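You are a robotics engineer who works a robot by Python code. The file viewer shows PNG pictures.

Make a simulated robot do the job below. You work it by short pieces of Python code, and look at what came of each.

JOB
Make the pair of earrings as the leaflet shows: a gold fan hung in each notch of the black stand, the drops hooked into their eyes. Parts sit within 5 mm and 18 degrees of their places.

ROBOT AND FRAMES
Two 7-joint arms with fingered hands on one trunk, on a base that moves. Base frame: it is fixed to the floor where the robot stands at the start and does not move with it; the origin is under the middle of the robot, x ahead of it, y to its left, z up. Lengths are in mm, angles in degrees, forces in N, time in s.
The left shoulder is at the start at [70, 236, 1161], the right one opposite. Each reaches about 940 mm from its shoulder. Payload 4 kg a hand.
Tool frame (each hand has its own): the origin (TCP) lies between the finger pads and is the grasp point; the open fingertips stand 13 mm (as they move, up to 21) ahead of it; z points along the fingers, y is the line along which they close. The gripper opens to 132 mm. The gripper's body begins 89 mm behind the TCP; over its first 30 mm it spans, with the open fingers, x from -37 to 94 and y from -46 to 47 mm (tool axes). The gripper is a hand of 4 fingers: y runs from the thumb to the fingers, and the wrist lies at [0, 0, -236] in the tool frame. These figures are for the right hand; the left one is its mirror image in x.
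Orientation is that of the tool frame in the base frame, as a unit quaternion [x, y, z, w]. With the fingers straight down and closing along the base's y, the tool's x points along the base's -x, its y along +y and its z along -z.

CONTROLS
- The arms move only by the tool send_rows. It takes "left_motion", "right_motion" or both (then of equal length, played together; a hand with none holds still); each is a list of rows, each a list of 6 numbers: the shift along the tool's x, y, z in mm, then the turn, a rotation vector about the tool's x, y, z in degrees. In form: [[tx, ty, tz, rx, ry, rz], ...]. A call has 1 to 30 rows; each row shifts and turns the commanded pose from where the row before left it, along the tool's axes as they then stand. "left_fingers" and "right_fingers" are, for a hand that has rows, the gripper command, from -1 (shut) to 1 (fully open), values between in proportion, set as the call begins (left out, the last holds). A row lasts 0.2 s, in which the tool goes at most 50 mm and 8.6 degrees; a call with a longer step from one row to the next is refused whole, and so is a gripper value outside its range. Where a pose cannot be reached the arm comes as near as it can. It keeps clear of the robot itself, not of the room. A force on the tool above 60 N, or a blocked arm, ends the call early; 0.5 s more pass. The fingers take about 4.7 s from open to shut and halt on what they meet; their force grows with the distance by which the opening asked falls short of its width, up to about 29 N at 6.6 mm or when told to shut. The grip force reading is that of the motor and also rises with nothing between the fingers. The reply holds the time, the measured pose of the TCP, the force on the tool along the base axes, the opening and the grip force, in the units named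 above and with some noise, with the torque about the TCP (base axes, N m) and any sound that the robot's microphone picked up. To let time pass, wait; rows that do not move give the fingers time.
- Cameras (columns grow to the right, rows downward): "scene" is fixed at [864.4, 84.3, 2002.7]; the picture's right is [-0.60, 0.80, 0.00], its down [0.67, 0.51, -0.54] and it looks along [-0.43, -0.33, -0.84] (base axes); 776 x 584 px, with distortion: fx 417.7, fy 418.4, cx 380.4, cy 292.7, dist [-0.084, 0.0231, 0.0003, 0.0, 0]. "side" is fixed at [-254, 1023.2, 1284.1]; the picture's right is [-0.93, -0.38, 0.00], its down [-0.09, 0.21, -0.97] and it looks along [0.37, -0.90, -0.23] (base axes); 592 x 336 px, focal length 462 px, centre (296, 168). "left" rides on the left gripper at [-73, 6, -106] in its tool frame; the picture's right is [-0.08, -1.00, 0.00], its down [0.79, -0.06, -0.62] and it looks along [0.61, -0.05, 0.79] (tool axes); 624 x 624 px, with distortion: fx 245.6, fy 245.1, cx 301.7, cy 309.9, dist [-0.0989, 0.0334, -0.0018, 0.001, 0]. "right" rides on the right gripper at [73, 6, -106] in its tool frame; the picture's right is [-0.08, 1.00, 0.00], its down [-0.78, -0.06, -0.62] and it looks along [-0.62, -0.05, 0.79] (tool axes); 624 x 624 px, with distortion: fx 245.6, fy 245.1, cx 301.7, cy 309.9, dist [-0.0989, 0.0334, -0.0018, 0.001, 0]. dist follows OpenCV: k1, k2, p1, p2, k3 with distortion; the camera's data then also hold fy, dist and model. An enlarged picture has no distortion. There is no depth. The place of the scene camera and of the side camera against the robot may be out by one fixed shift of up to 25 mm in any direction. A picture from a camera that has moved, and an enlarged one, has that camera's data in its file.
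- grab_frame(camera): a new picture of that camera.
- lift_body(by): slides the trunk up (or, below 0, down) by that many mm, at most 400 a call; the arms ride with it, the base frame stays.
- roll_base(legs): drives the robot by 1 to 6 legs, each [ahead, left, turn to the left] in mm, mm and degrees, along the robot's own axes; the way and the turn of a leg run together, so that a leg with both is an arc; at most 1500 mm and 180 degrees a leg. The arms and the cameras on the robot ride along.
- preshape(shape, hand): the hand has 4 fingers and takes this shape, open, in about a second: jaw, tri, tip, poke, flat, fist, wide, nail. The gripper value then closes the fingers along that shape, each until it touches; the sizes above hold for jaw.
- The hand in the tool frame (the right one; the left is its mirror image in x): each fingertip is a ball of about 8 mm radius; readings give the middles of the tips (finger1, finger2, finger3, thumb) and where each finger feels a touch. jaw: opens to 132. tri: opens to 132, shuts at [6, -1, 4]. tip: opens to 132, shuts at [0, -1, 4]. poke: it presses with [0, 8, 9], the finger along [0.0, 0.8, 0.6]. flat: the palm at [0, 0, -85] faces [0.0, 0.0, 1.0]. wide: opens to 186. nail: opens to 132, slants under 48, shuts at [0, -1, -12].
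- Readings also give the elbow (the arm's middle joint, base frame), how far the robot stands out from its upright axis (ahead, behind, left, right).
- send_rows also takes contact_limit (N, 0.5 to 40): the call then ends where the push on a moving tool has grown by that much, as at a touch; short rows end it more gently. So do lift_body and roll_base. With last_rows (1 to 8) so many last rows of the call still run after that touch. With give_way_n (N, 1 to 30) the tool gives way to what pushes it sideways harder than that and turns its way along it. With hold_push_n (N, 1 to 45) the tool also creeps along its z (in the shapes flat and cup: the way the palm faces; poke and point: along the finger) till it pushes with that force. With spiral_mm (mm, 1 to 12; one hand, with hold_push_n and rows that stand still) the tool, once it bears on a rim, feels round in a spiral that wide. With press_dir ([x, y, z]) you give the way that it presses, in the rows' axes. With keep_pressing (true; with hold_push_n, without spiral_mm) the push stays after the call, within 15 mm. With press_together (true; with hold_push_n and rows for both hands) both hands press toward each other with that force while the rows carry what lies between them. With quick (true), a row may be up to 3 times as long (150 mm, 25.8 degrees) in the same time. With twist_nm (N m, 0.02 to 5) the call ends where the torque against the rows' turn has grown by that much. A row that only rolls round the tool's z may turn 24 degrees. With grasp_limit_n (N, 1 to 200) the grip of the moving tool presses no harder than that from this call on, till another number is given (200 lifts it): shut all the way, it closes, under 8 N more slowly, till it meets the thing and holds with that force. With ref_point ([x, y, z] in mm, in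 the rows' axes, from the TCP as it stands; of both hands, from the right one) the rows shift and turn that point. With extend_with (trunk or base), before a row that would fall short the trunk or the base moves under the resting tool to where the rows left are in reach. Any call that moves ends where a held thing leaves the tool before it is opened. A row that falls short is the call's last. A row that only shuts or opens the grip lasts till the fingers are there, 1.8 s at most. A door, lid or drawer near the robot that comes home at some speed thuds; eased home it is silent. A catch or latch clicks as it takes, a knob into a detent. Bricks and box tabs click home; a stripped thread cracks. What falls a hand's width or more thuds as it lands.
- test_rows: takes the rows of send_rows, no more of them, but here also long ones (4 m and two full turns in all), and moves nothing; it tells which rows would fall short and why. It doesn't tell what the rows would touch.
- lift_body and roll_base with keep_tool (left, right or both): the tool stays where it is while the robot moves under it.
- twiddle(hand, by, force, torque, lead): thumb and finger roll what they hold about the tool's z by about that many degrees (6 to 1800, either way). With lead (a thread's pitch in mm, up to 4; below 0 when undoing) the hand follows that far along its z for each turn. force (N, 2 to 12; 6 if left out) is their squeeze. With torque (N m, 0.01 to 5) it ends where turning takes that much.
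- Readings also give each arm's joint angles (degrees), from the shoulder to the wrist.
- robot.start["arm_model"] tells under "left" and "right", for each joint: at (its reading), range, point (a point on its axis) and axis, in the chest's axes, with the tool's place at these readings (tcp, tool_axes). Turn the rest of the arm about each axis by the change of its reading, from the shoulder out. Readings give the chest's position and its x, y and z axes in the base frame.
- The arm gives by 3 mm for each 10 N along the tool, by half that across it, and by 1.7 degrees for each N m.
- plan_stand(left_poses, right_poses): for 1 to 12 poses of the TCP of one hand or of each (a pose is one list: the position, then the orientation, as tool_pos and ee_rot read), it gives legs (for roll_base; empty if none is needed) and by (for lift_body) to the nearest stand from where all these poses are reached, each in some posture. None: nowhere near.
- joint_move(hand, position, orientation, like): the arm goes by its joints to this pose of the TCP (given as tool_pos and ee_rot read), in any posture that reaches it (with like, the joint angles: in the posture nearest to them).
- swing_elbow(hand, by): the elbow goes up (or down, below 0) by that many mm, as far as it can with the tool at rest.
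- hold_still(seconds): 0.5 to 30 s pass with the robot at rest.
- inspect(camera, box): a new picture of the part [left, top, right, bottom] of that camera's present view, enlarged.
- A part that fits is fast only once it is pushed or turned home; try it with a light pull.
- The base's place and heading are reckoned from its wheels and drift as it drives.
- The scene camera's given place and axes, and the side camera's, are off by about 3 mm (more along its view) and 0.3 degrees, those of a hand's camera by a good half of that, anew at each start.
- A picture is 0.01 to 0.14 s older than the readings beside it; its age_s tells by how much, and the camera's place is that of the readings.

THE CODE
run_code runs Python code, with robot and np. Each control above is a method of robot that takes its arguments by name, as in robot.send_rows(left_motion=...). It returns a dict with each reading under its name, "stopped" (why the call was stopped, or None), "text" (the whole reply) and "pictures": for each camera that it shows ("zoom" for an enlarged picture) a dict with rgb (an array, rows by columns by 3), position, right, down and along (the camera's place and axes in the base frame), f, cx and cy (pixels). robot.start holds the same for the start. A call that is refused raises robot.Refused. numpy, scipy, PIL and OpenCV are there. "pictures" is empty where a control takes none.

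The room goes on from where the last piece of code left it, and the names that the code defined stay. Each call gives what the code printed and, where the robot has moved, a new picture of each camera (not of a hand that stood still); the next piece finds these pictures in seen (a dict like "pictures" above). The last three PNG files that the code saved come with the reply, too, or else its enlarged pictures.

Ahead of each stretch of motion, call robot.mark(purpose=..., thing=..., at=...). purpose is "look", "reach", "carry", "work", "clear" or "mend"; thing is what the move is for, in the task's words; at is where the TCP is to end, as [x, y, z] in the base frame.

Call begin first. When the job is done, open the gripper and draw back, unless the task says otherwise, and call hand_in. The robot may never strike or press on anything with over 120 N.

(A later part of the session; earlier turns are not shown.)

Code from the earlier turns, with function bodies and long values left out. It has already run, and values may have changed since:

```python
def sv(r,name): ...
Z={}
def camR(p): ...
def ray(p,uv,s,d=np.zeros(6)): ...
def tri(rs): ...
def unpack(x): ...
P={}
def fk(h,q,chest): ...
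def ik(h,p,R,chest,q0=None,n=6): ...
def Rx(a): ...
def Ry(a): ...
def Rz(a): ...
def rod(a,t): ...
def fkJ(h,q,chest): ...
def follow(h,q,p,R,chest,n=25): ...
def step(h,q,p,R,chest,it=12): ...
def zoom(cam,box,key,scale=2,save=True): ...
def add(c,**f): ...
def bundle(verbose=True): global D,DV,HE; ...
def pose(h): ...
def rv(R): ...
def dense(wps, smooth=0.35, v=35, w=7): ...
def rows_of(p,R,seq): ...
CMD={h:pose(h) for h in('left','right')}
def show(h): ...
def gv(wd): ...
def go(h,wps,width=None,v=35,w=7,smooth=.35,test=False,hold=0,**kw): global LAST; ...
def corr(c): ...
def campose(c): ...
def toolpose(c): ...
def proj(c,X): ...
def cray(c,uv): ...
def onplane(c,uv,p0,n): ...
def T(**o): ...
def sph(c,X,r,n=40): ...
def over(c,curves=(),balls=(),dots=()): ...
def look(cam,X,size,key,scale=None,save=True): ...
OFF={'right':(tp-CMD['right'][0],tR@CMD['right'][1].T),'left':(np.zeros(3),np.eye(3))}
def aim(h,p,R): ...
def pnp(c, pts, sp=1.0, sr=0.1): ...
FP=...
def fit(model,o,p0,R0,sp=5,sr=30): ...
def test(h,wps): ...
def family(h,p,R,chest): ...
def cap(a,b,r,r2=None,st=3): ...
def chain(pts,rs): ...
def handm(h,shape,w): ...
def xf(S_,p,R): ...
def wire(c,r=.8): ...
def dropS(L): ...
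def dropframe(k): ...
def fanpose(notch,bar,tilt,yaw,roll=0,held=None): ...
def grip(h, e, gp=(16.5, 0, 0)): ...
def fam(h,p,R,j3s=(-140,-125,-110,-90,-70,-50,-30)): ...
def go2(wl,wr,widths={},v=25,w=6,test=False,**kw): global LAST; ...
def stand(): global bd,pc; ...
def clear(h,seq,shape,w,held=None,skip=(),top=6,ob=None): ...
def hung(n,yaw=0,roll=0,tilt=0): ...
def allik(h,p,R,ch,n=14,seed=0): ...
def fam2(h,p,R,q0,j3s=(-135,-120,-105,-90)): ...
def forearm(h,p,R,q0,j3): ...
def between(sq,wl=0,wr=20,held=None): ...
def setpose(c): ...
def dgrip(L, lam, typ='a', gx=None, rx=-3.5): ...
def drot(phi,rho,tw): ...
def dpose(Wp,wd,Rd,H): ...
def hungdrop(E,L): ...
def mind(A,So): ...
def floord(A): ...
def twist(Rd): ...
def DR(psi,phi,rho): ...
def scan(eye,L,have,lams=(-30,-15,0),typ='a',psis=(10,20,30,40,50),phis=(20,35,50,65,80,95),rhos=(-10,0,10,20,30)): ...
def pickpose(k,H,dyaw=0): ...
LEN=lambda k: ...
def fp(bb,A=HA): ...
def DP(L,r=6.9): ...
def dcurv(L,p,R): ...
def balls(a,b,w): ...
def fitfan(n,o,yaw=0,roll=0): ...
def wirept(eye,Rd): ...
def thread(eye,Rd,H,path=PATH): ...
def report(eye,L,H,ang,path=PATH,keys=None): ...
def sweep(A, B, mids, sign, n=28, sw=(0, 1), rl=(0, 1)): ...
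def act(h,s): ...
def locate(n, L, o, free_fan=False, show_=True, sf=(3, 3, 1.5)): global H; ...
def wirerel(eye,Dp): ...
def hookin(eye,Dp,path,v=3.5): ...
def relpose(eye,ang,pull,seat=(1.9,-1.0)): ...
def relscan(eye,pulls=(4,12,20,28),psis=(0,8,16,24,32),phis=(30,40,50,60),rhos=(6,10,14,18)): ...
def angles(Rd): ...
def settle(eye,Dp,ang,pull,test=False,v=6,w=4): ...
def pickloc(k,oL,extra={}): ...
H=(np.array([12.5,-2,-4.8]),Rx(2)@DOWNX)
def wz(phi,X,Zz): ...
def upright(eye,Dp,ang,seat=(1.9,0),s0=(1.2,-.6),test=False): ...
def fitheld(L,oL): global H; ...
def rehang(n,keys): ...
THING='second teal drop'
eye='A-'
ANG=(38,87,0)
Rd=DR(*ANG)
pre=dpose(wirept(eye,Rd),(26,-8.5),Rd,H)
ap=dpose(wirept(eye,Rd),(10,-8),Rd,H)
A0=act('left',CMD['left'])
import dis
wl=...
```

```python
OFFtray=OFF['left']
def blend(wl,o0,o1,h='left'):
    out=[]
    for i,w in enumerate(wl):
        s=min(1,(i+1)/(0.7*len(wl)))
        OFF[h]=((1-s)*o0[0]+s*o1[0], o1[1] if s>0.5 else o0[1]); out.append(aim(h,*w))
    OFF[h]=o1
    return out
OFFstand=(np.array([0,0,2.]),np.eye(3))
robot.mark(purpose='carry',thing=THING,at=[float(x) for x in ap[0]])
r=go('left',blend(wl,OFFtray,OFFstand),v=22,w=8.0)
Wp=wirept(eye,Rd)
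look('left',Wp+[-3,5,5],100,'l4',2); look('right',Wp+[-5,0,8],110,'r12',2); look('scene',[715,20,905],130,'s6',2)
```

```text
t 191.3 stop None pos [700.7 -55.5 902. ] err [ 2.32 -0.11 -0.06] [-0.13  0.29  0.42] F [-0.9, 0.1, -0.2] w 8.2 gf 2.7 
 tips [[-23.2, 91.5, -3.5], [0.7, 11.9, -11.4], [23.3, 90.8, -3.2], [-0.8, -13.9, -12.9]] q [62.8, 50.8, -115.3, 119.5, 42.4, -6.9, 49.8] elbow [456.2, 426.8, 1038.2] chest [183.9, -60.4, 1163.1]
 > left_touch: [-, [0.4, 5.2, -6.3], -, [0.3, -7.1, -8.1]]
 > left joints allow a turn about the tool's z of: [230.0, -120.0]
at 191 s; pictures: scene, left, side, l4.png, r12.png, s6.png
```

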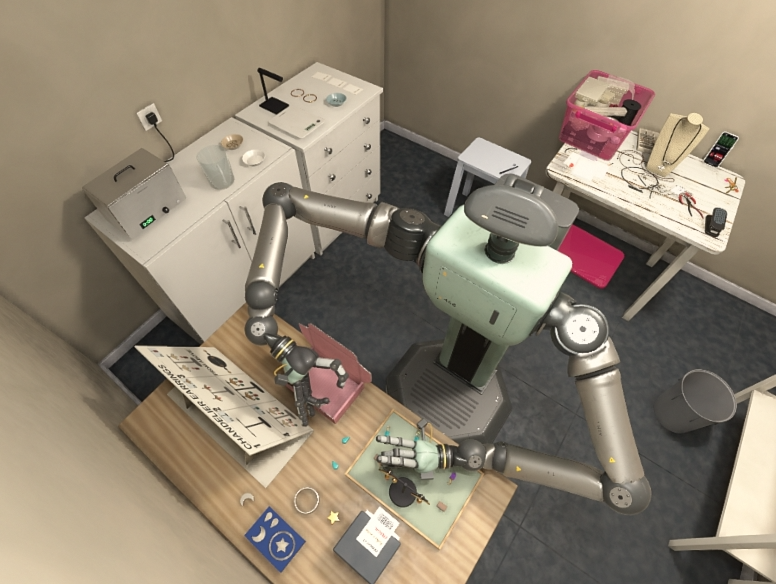

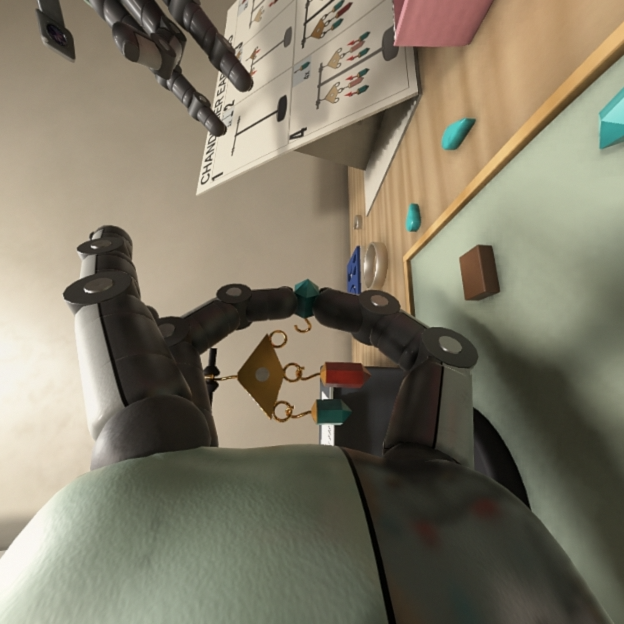

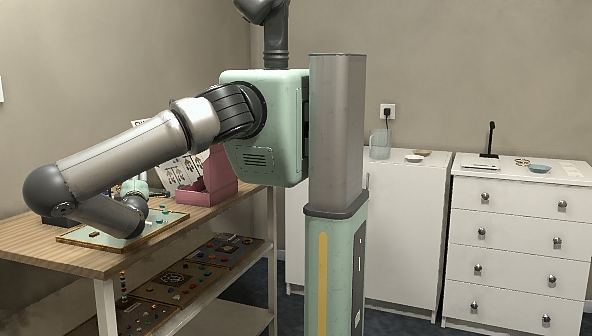

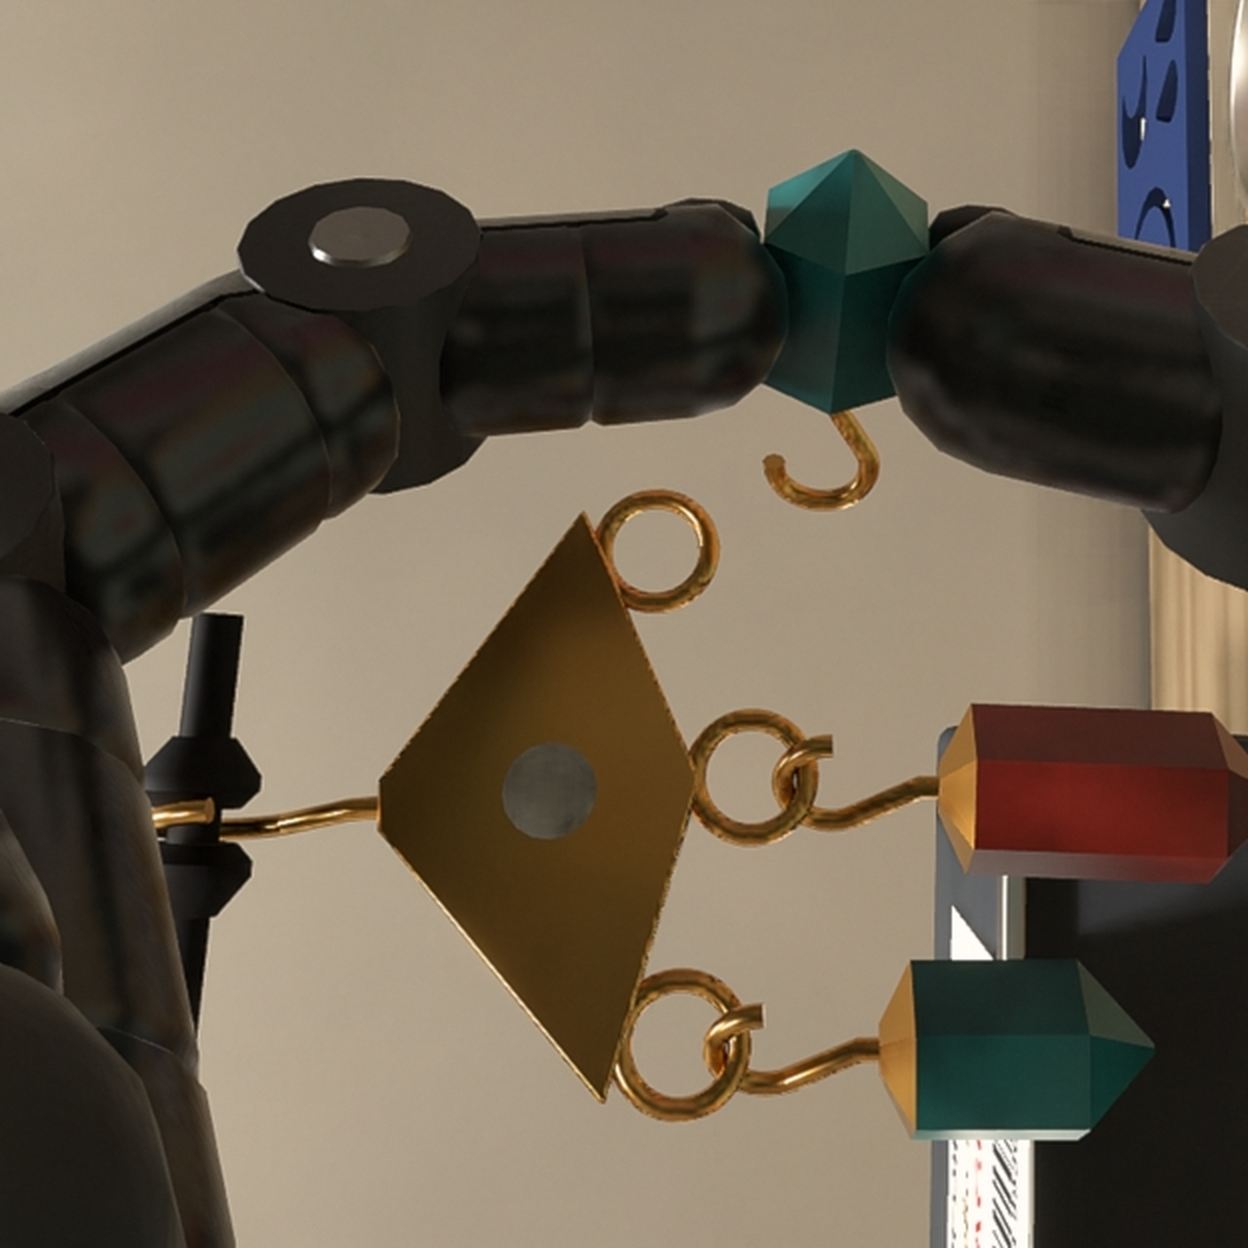

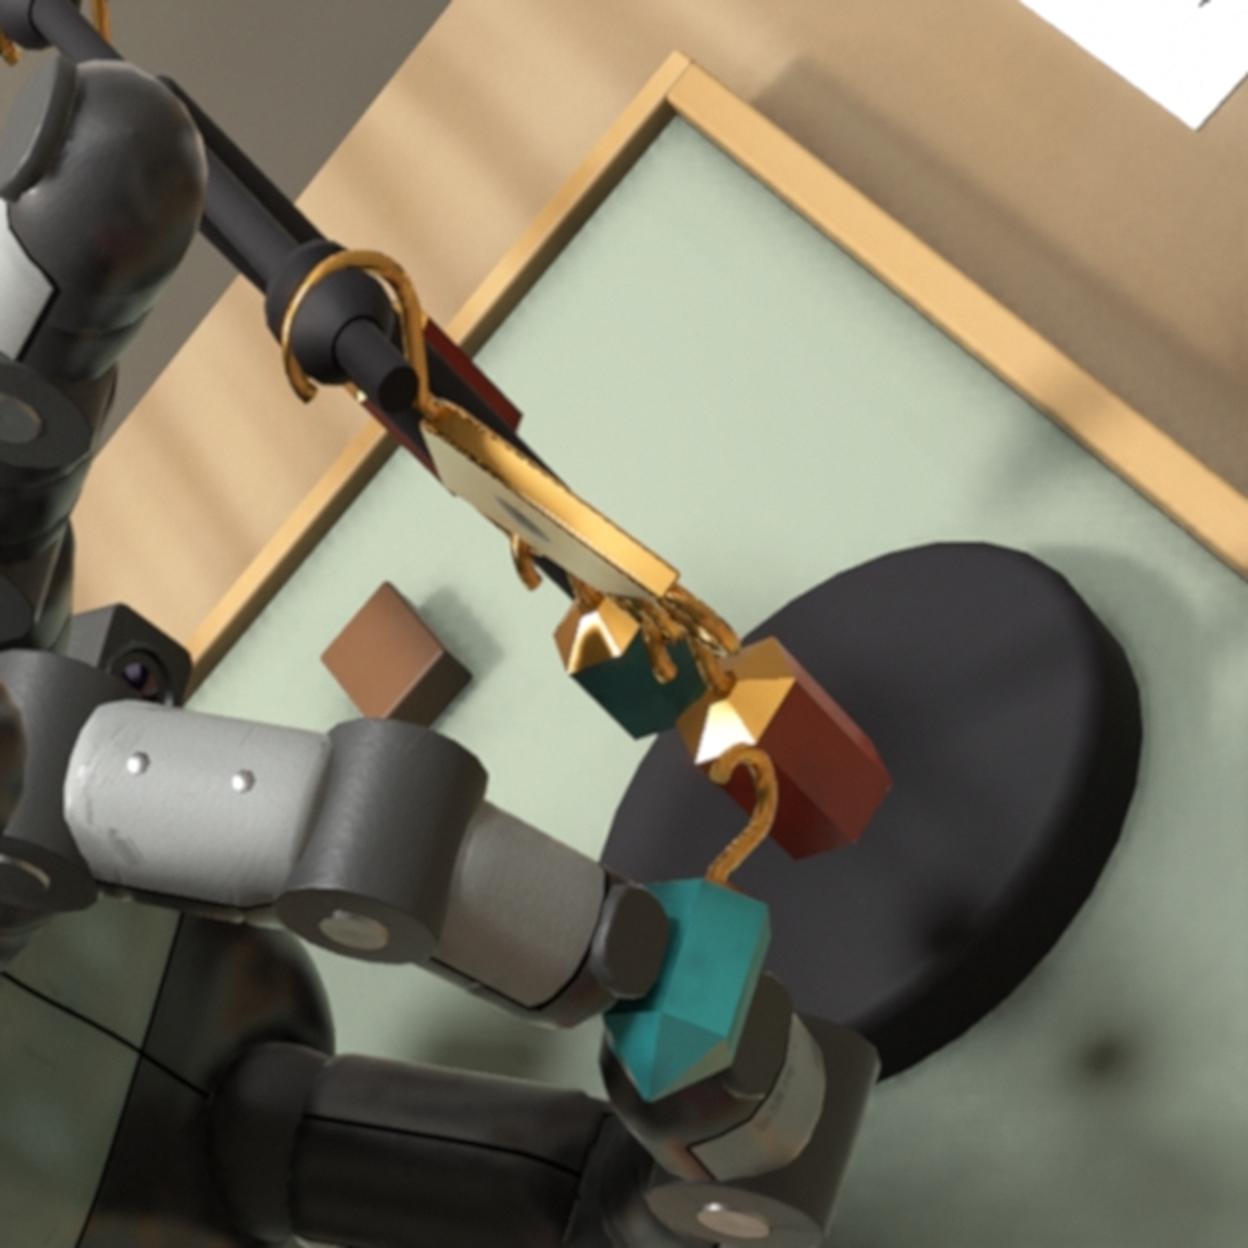

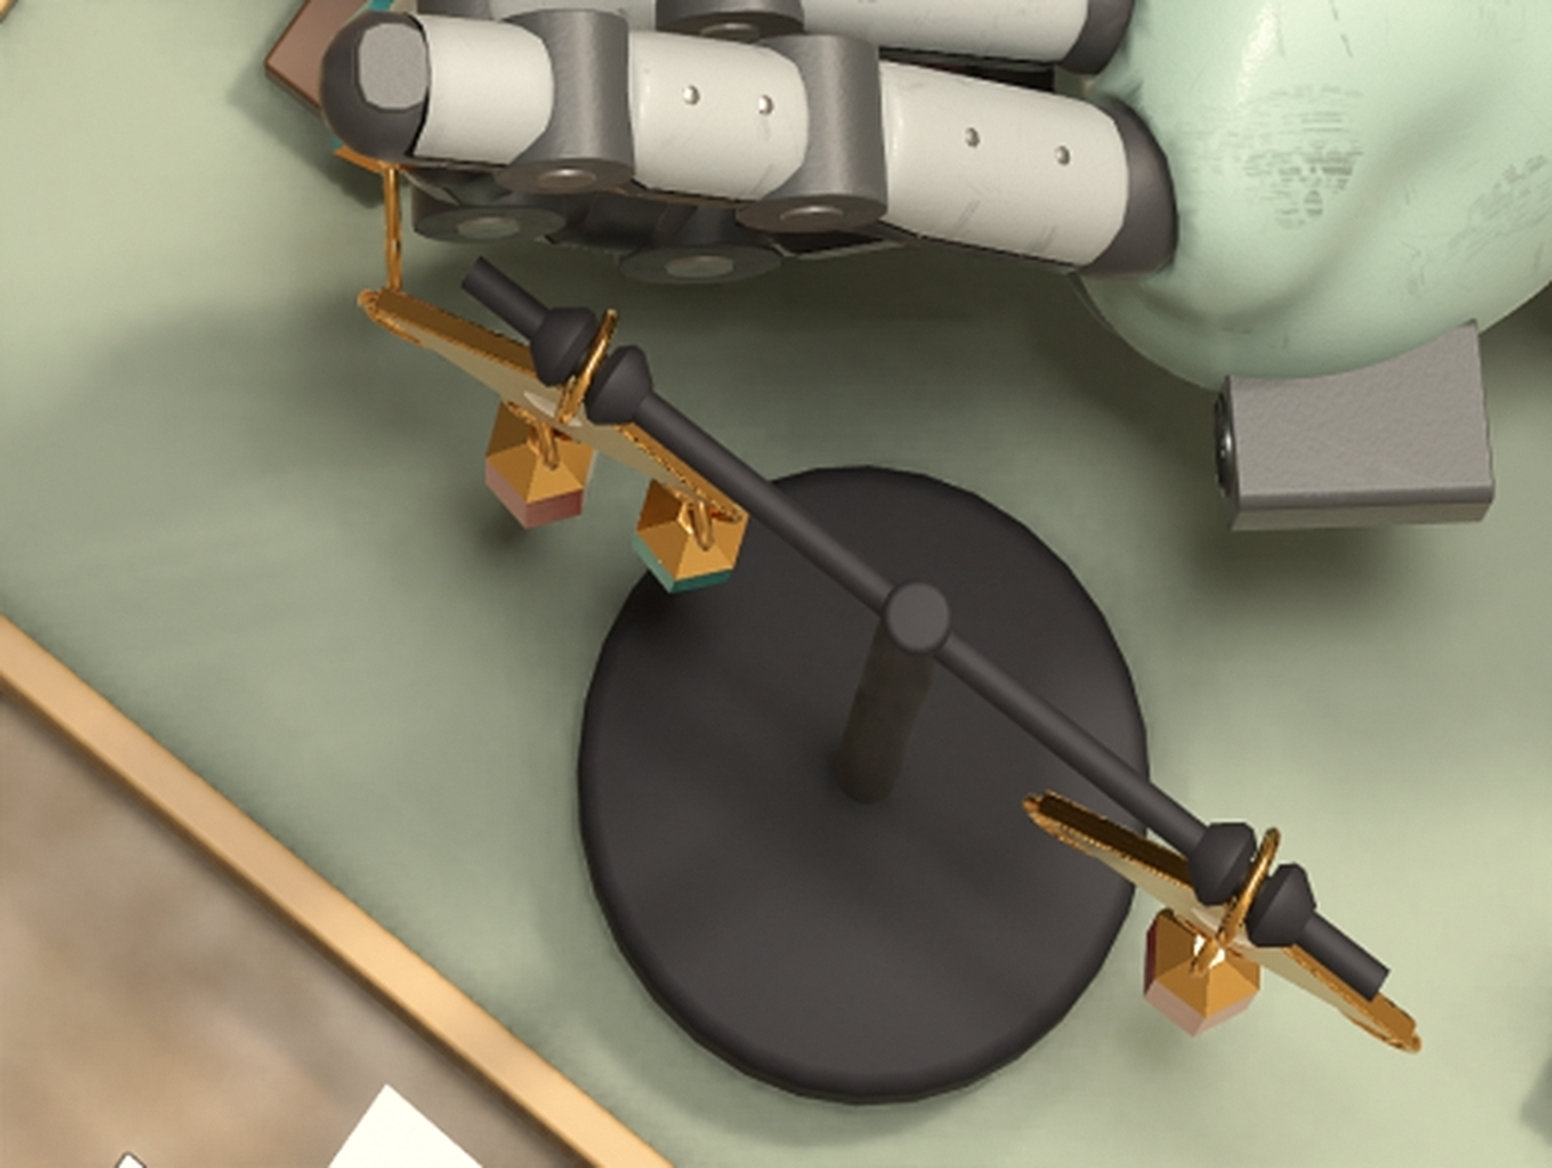

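```python
print({k:np.round(v,1).tolist() for k,v in FP.items()}); print({k:np.round(v,0).tolist() for k,v in P.items() if k[0] not in 'TRWPF'})
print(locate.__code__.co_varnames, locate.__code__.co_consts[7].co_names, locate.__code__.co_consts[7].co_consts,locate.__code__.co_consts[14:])
print(Z['l4'].keys())
print([n for n in ['proj','project','px'] if n in globals()])
```

```text
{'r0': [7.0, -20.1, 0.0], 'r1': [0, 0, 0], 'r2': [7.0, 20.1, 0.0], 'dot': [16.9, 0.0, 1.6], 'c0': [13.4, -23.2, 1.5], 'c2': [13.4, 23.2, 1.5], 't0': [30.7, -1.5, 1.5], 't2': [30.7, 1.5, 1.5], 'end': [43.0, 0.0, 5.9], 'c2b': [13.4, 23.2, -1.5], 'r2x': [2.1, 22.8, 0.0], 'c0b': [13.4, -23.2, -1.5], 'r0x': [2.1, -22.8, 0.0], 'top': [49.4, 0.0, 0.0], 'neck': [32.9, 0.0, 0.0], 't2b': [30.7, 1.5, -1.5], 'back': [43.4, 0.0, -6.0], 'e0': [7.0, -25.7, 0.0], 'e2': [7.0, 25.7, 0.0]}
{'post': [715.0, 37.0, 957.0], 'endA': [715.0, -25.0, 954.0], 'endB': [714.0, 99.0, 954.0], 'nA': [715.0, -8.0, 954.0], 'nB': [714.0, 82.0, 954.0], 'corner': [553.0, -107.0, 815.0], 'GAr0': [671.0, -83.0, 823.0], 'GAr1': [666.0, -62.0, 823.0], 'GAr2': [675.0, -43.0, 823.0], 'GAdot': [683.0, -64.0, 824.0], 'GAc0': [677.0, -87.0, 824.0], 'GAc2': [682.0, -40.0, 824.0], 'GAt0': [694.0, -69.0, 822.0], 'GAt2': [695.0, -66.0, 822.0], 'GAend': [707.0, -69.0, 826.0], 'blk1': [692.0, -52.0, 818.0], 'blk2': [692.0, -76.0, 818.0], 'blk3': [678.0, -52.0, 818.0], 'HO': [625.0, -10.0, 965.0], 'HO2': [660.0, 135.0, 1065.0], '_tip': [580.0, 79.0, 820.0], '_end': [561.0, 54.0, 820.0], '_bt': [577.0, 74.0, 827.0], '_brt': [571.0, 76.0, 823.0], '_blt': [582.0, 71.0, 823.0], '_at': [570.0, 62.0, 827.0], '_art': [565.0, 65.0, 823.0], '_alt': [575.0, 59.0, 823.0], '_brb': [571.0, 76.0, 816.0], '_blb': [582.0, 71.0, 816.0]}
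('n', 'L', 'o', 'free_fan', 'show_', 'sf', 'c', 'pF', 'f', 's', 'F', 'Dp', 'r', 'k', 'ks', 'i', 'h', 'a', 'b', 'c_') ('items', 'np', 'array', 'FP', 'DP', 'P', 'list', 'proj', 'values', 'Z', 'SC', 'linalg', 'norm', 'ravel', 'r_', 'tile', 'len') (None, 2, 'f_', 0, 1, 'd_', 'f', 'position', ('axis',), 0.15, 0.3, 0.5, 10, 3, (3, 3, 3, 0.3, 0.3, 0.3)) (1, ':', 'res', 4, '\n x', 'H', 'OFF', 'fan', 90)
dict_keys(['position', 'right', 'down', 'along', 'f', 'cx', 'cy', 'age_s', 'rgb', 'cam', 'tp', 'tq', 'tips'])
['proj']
at 191 s; pictures: none, as the robot has not moved
```

```python
o={'l4':dict(f_r0=(658,551),f_r1=(754,777),f_r2=(682,1044),f_dot=(549,791),f_c0=(583,512),f_c2=(604,1101),f_end=(211,812),
  d_tip=(854,149),d_end=(773,462),d_bt=(848,275),d_brt=(764,241),d_blt=(928,255),d_at=(832,413),d_brb=(767,193),d_blb=(927,203)),
 'r12':dict(d_tip=(650,1100),d_end=(722,775),f_end=(305,395),f_c0=(660,596),f_c0b=(679,576),endA=(398,389)),
 's6':dict(f_e0=(359,298),f_c0=(387,289),f_c0b=(376,308),endA=(473,273),post=(917,616),endB=(1380,983))}
Dp=locate('A',22,o); print(wirerel(eye,Dp), angles(Dp[1]))
```

```text
res [('r12:f_c0b', np.float64(0.56)), ('s6:endA', np.float64(0.53)), ('s6:endB', np.float64(0.49)), ('r12:f_c0', np.float64(0.46))] 
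 x [ 0.9 -1.3  0.  -0.3 -0.   0.5  0.  -0.1 -0.1 -0.3  0.1 -0.5  1.4 -0.7 -0.4  0.1  0.1  0.2 -1.5  3.5 -1.9 -0.1 -0.4 -0.1]
H [11.11 -1.27 -5.53] [ 1.24 -0.51 -0.06] OFF [ 1.5  -0.21  1.38] fan [-6.15 -1.93  8.92]
[10.37 -8.67  0.58] [38.33 86.86  0.14]
at 191 s; pictures: l4.png, r12.png, s6.png
```

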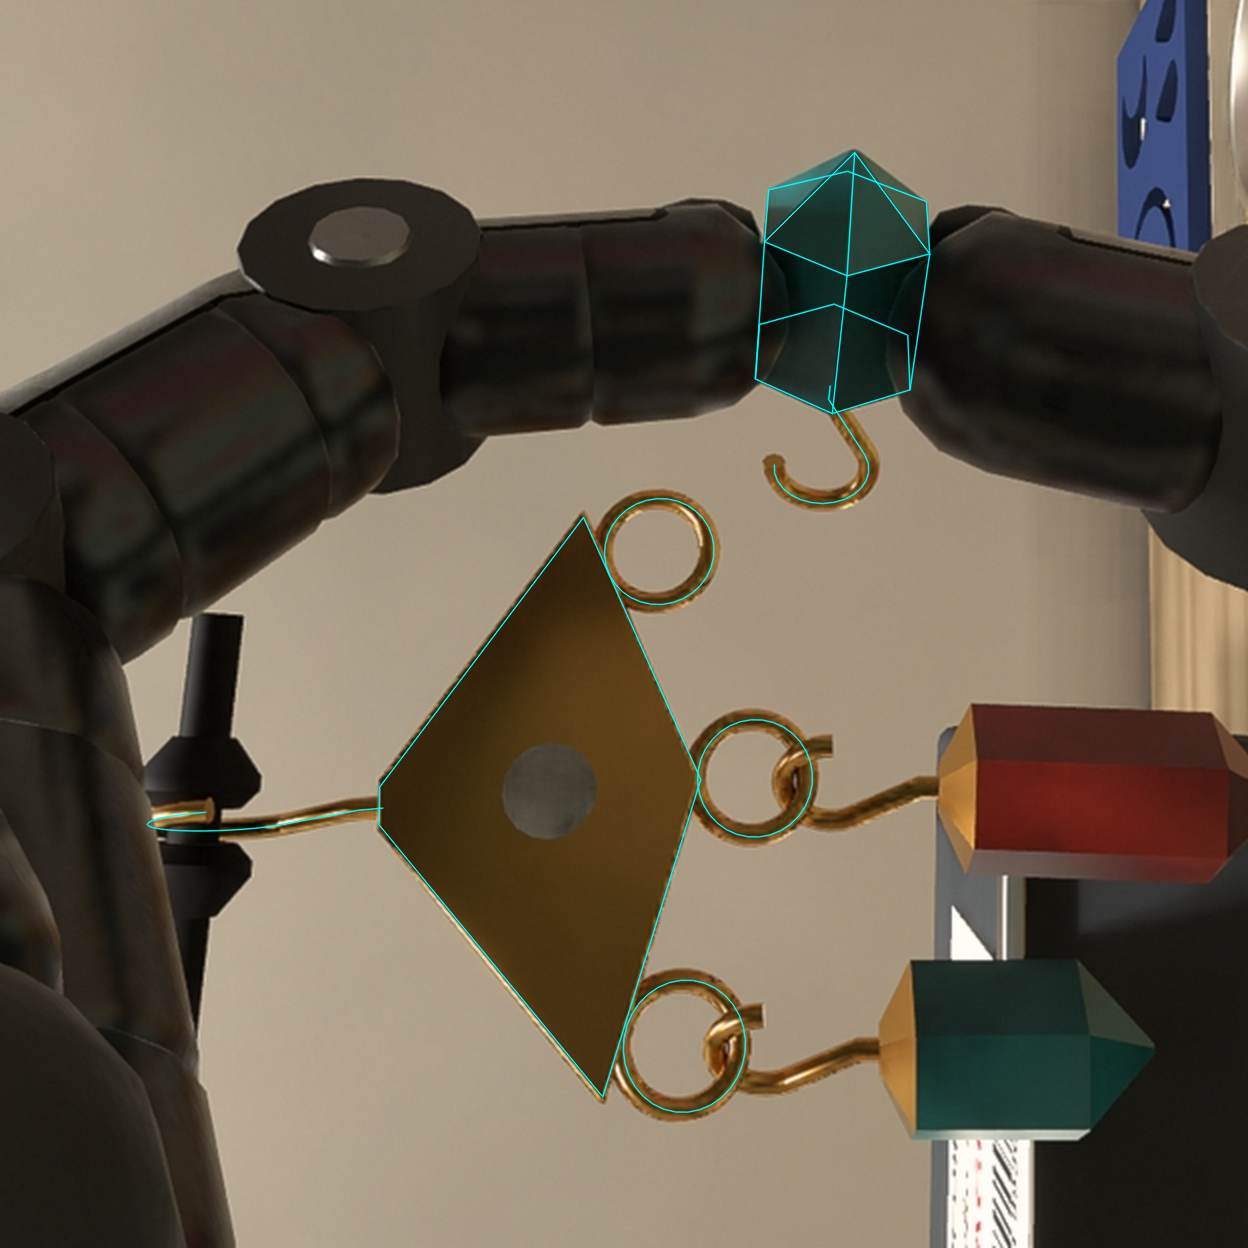

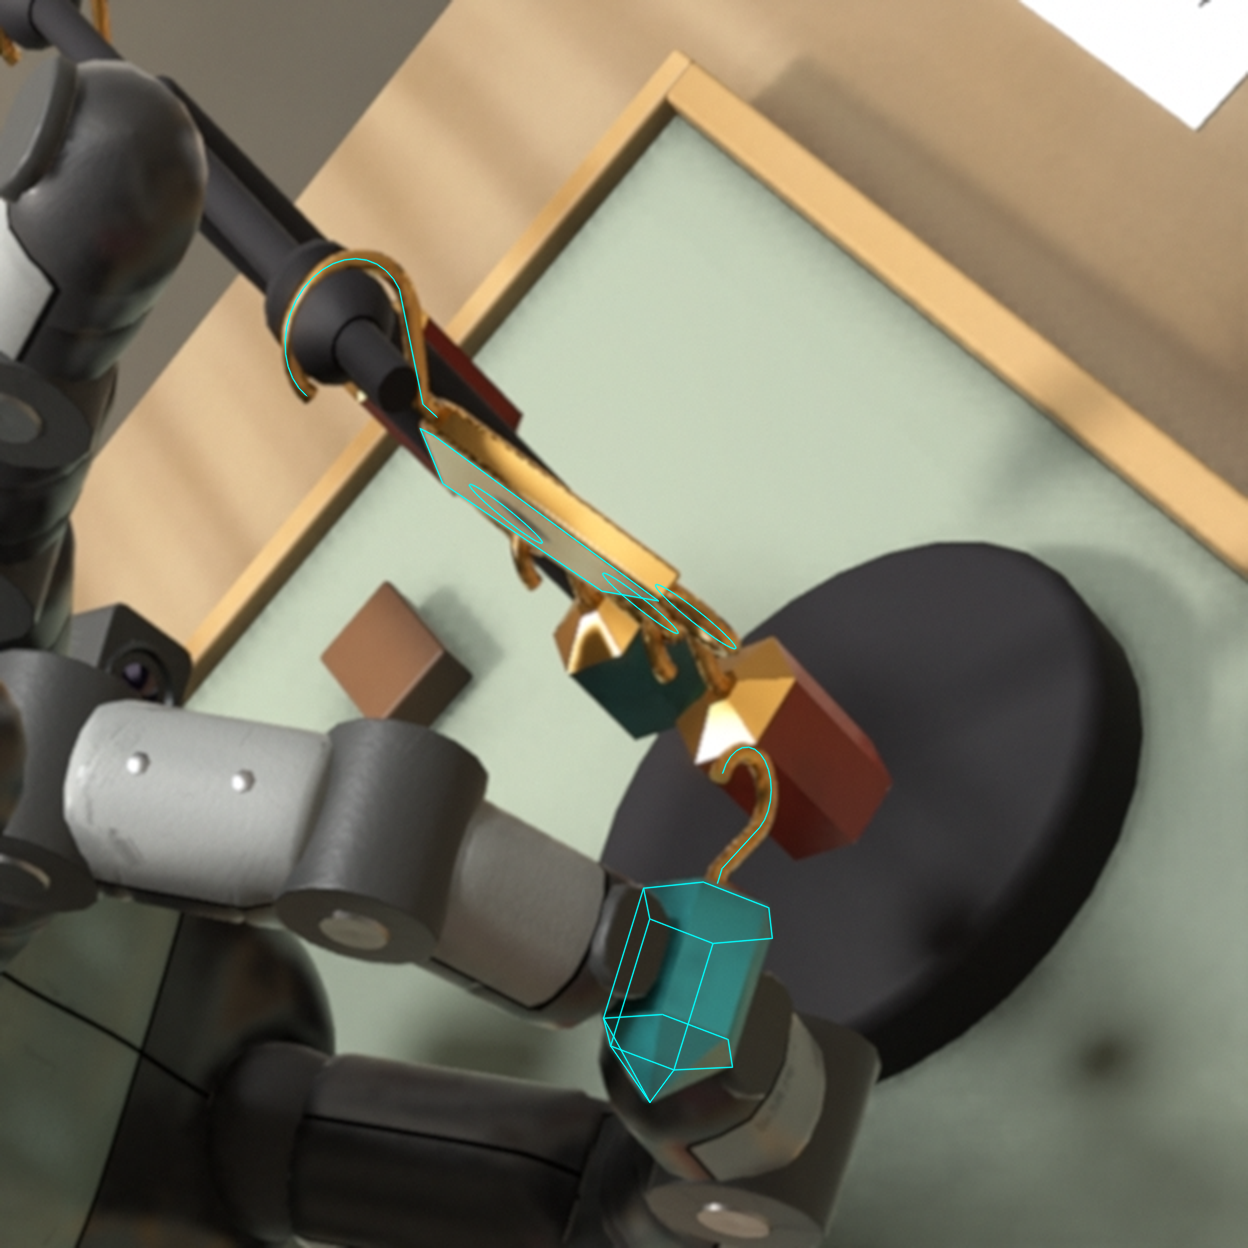

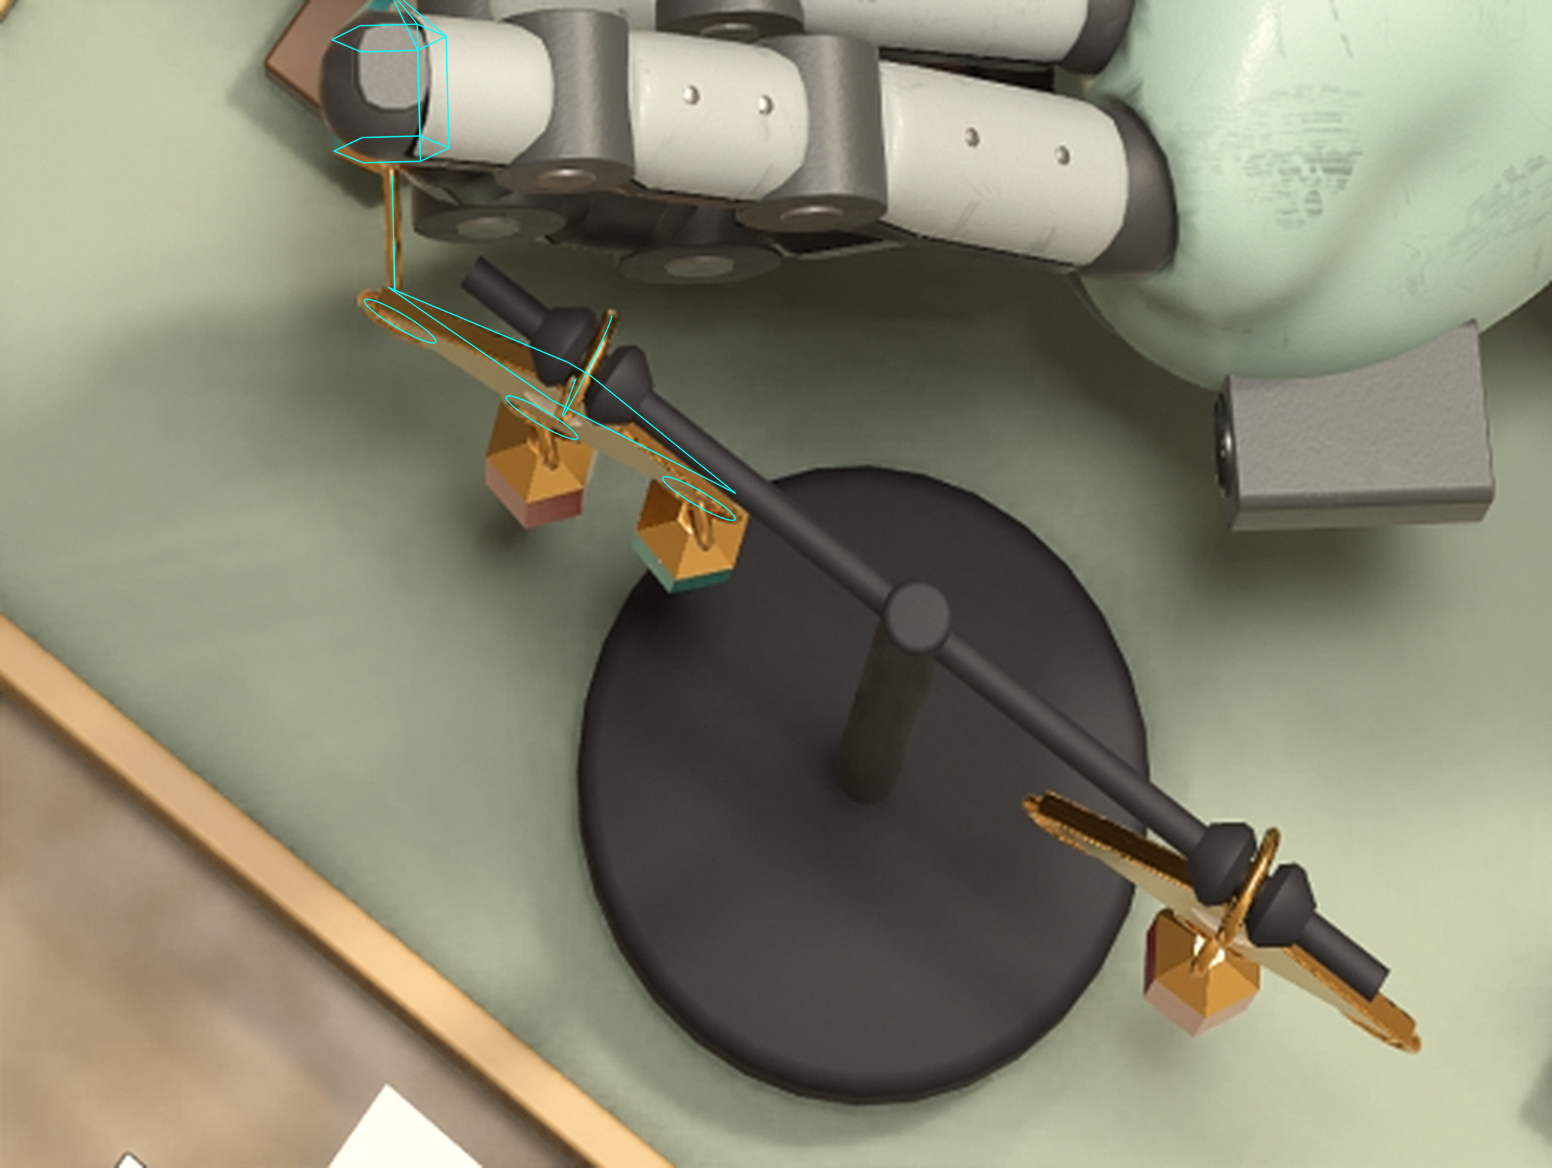

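```python
Dp=hookin(eye,Dp,[(-3.6,-7.8),(-4.4,-3.6),(-1.9,-1),(1.4,-.4)])
look('left',Wp+[-3,5,5],100,'l4',2); look('right',Wp+[-5,0,8],110,'r12',2)
```

```text
own 0.6
t 193.6 stop None pos [704.9 -49.8 910.7] err [ 0.2  -0.11 -0.11] [-0.13  0.29  0.42] F [-0.3, -0.6, 0.5] w 8.2 gf 3.4 
 tips [[-23.2, 91.5, -3.5], [0.7, 11.9, -11.4], [23.3, 90.8, -3.2], [-0.8, -13.9, -12.9]] q [64.9, 51.9, -115.9, 120.3, 41.8, -7.1, 51.2] elbow [459.1, 431.8, 1050.7] chest [182.9, -61.4, 1161.9]
 > left_touch: [-, [-0.2, 5.5, -5.6], -, [-0.8, -6.6, -8.3]]
 > left joints allow a turn about the tool's z of: [230.0, -120.0]
at 194 s; pictures: scene, left, side, l4.png, r12.png
```

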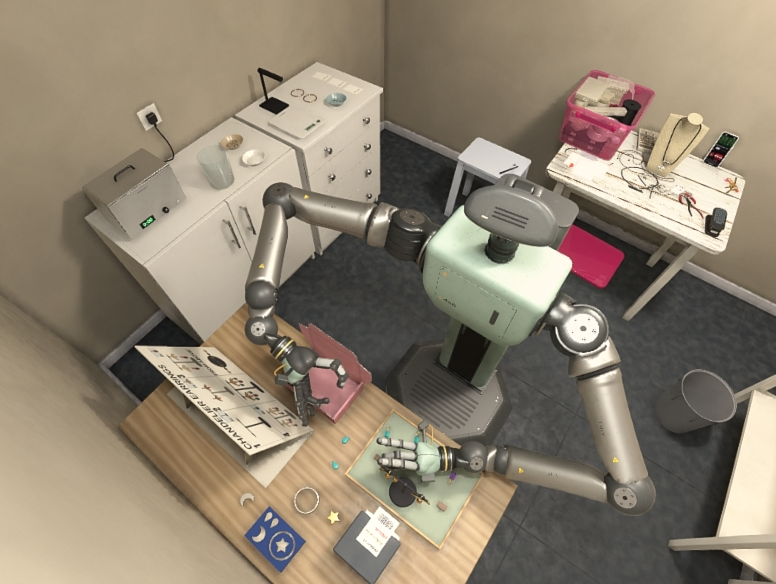

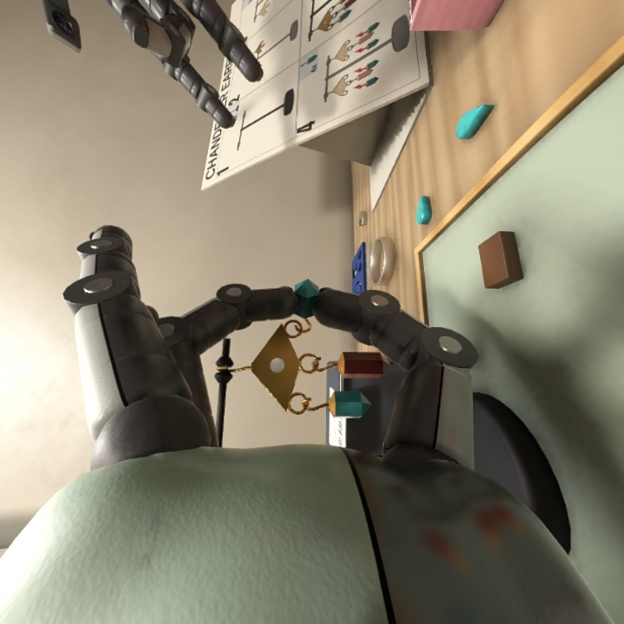

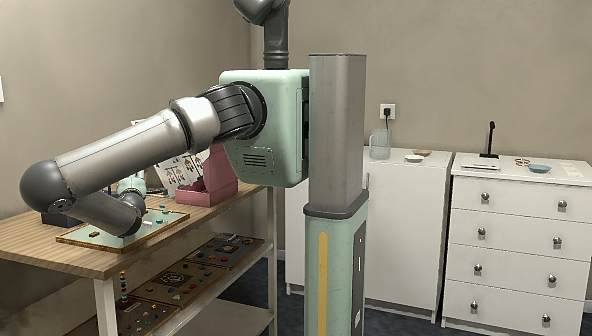

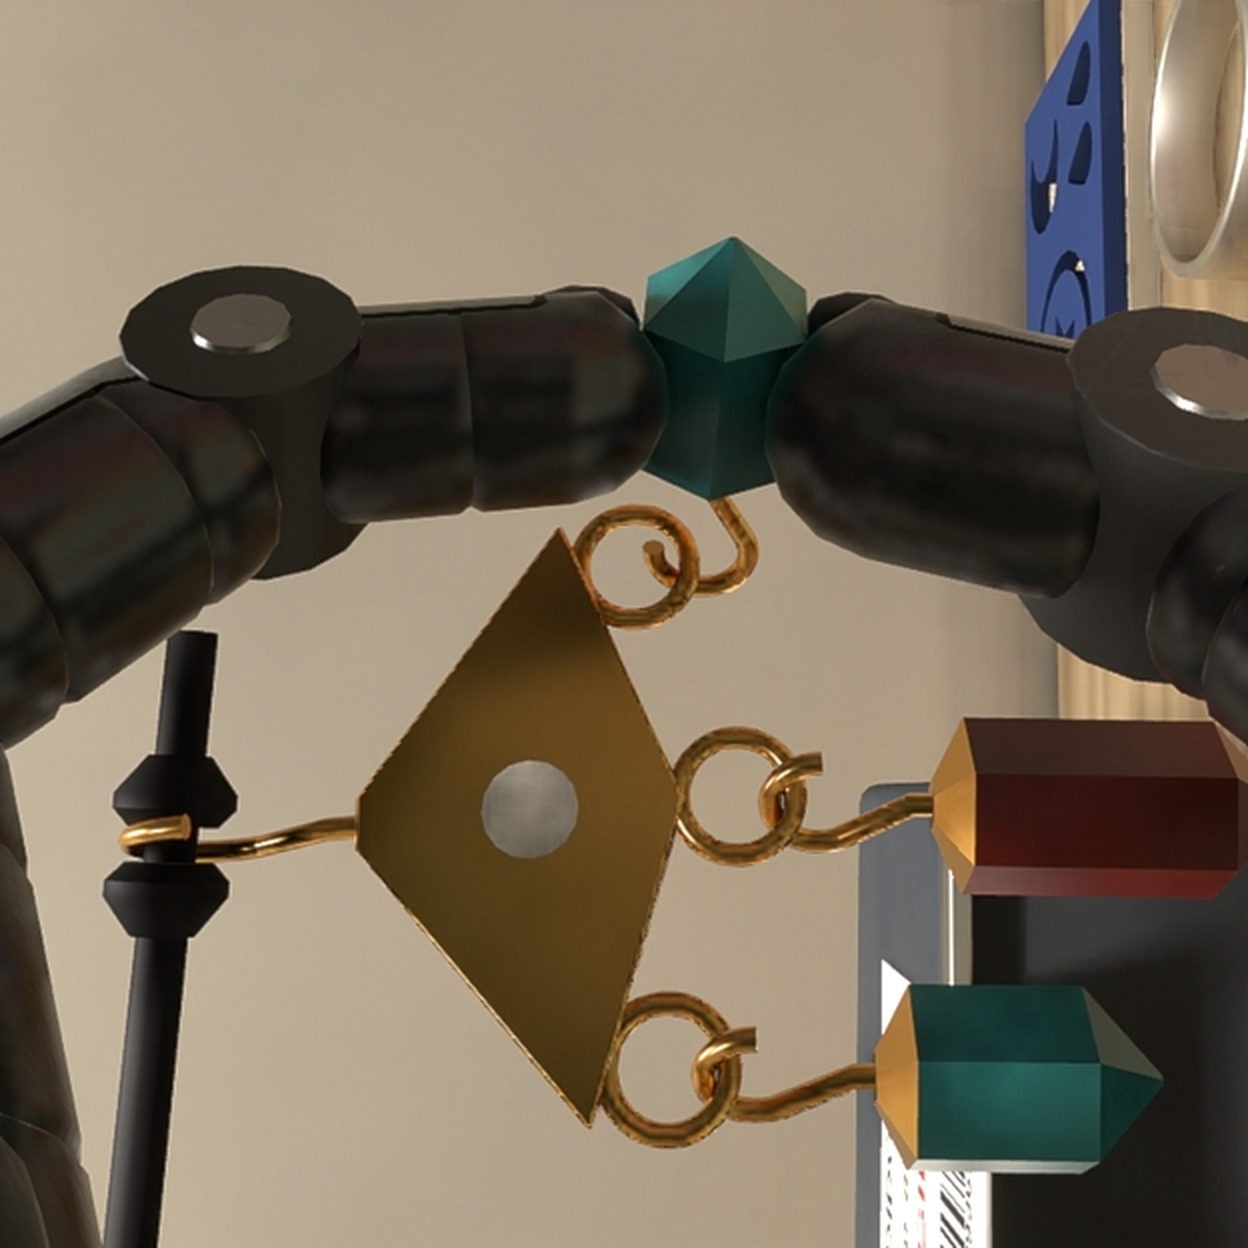

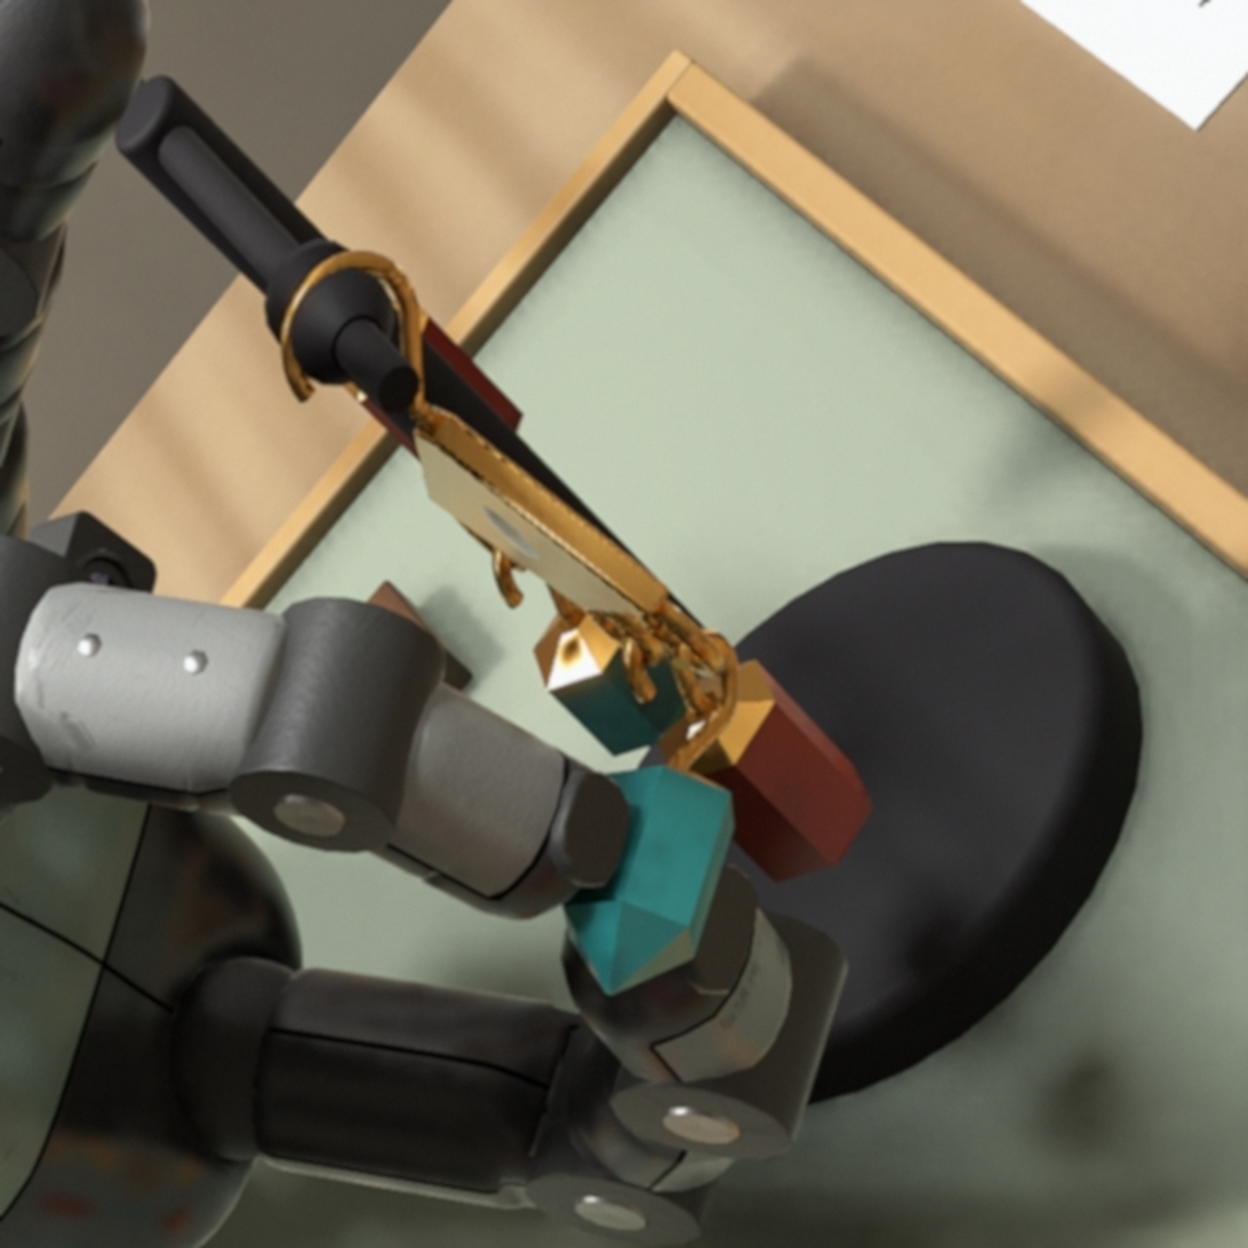

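```python
relscan('A-',pulls=(20,24),psis=(18,22,26),phis=(58,62,66,70),rhos=(0,4,8))
settle(eye,Dp,(22,64,4),23,test=True)
```

```text
pull 20 psi 18 [(-3, -4, 20), (0, -4, 20), (3, 0, 18), (6, 0, 18)]
pull 20 psi 22 [(-1, -8, 26), (2, -8, 27), (5, -8, 27), (8, -8, 28)]
pull 20 psi 26 [(0, -8, 30), (3, -8, 31), (6, -8, 31), (9, -8, 32)]
pull 24 psi 18 [(0, -8, 22), (3, -4, 20), (6, -4, 21), (8, 0, 18)]
pull 24 psi 22 [(2, -8, 26), (5, -8, 27), (8, -8, 27), (9, 0, 22)]
pull 24 psi 26 [(3, -8, 30), (6, -8, 31), (9, -8, 31), (9, 0, 26)]
[38.33 86.86  0.14]
16 [('thumb-hungAm', 7.6, 15), ('thumb-hungA+', 10.4, 15), ('block-hungB', 15.6, 15), ('fing-bar', 17.3, 0), ('thumb-base', 18.4, 12), ('block-bar', 18.7, 15)]
at 194 s; pictures: none, as the robot has not moved
```

```python
res=settle(eye,Dp,(22,64,4),23)
look('left',Wp+[-15,0,0],100,'l4',2); look('right',Wp+[-12,0,4],110,'r12',2)
```

```text
[38.33 86.86  0.14]
16 [('thumb-hungAm', 7.6, 15), ('thumb-hungA+', 10.4, 15), ('block-hungB', 15.6, 15), ('fing-bar', 17.3, 0), ('thumb-base', 18.4, 12), ('block-bar', 18.7, 15)]
t 196.4 stop None pos [685.1 -44.5 904.9] err [ 1.93 -0.41 -0.02] [-0.06  0.17  0.21] F [-0.3, 0.5, -0.1] w 8.1 gf 2.8 
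 tips [[-23.2, 91.5, -3.5], [-0.1, 10.7, -11.8], [23.3, 90.8, -3.2], [-0.8, -13.9, -12.9]] q [74.9, 56.0, -120.0, 116.3, 28.1, 11.5, 37.4] elbow [455.8, 450.4, 1088.4] chest [183.0, -61.4, 1161.9]
 > left_touch: [-, [0.2, 5.1, -5.9], -, [-0.6, -7.2, -8.1]]
 > left joints allow a turn about the tool's z of: [210.0, -140.0]
at 196 s; pictures: scene, left, side, l4.png, r12.png
```

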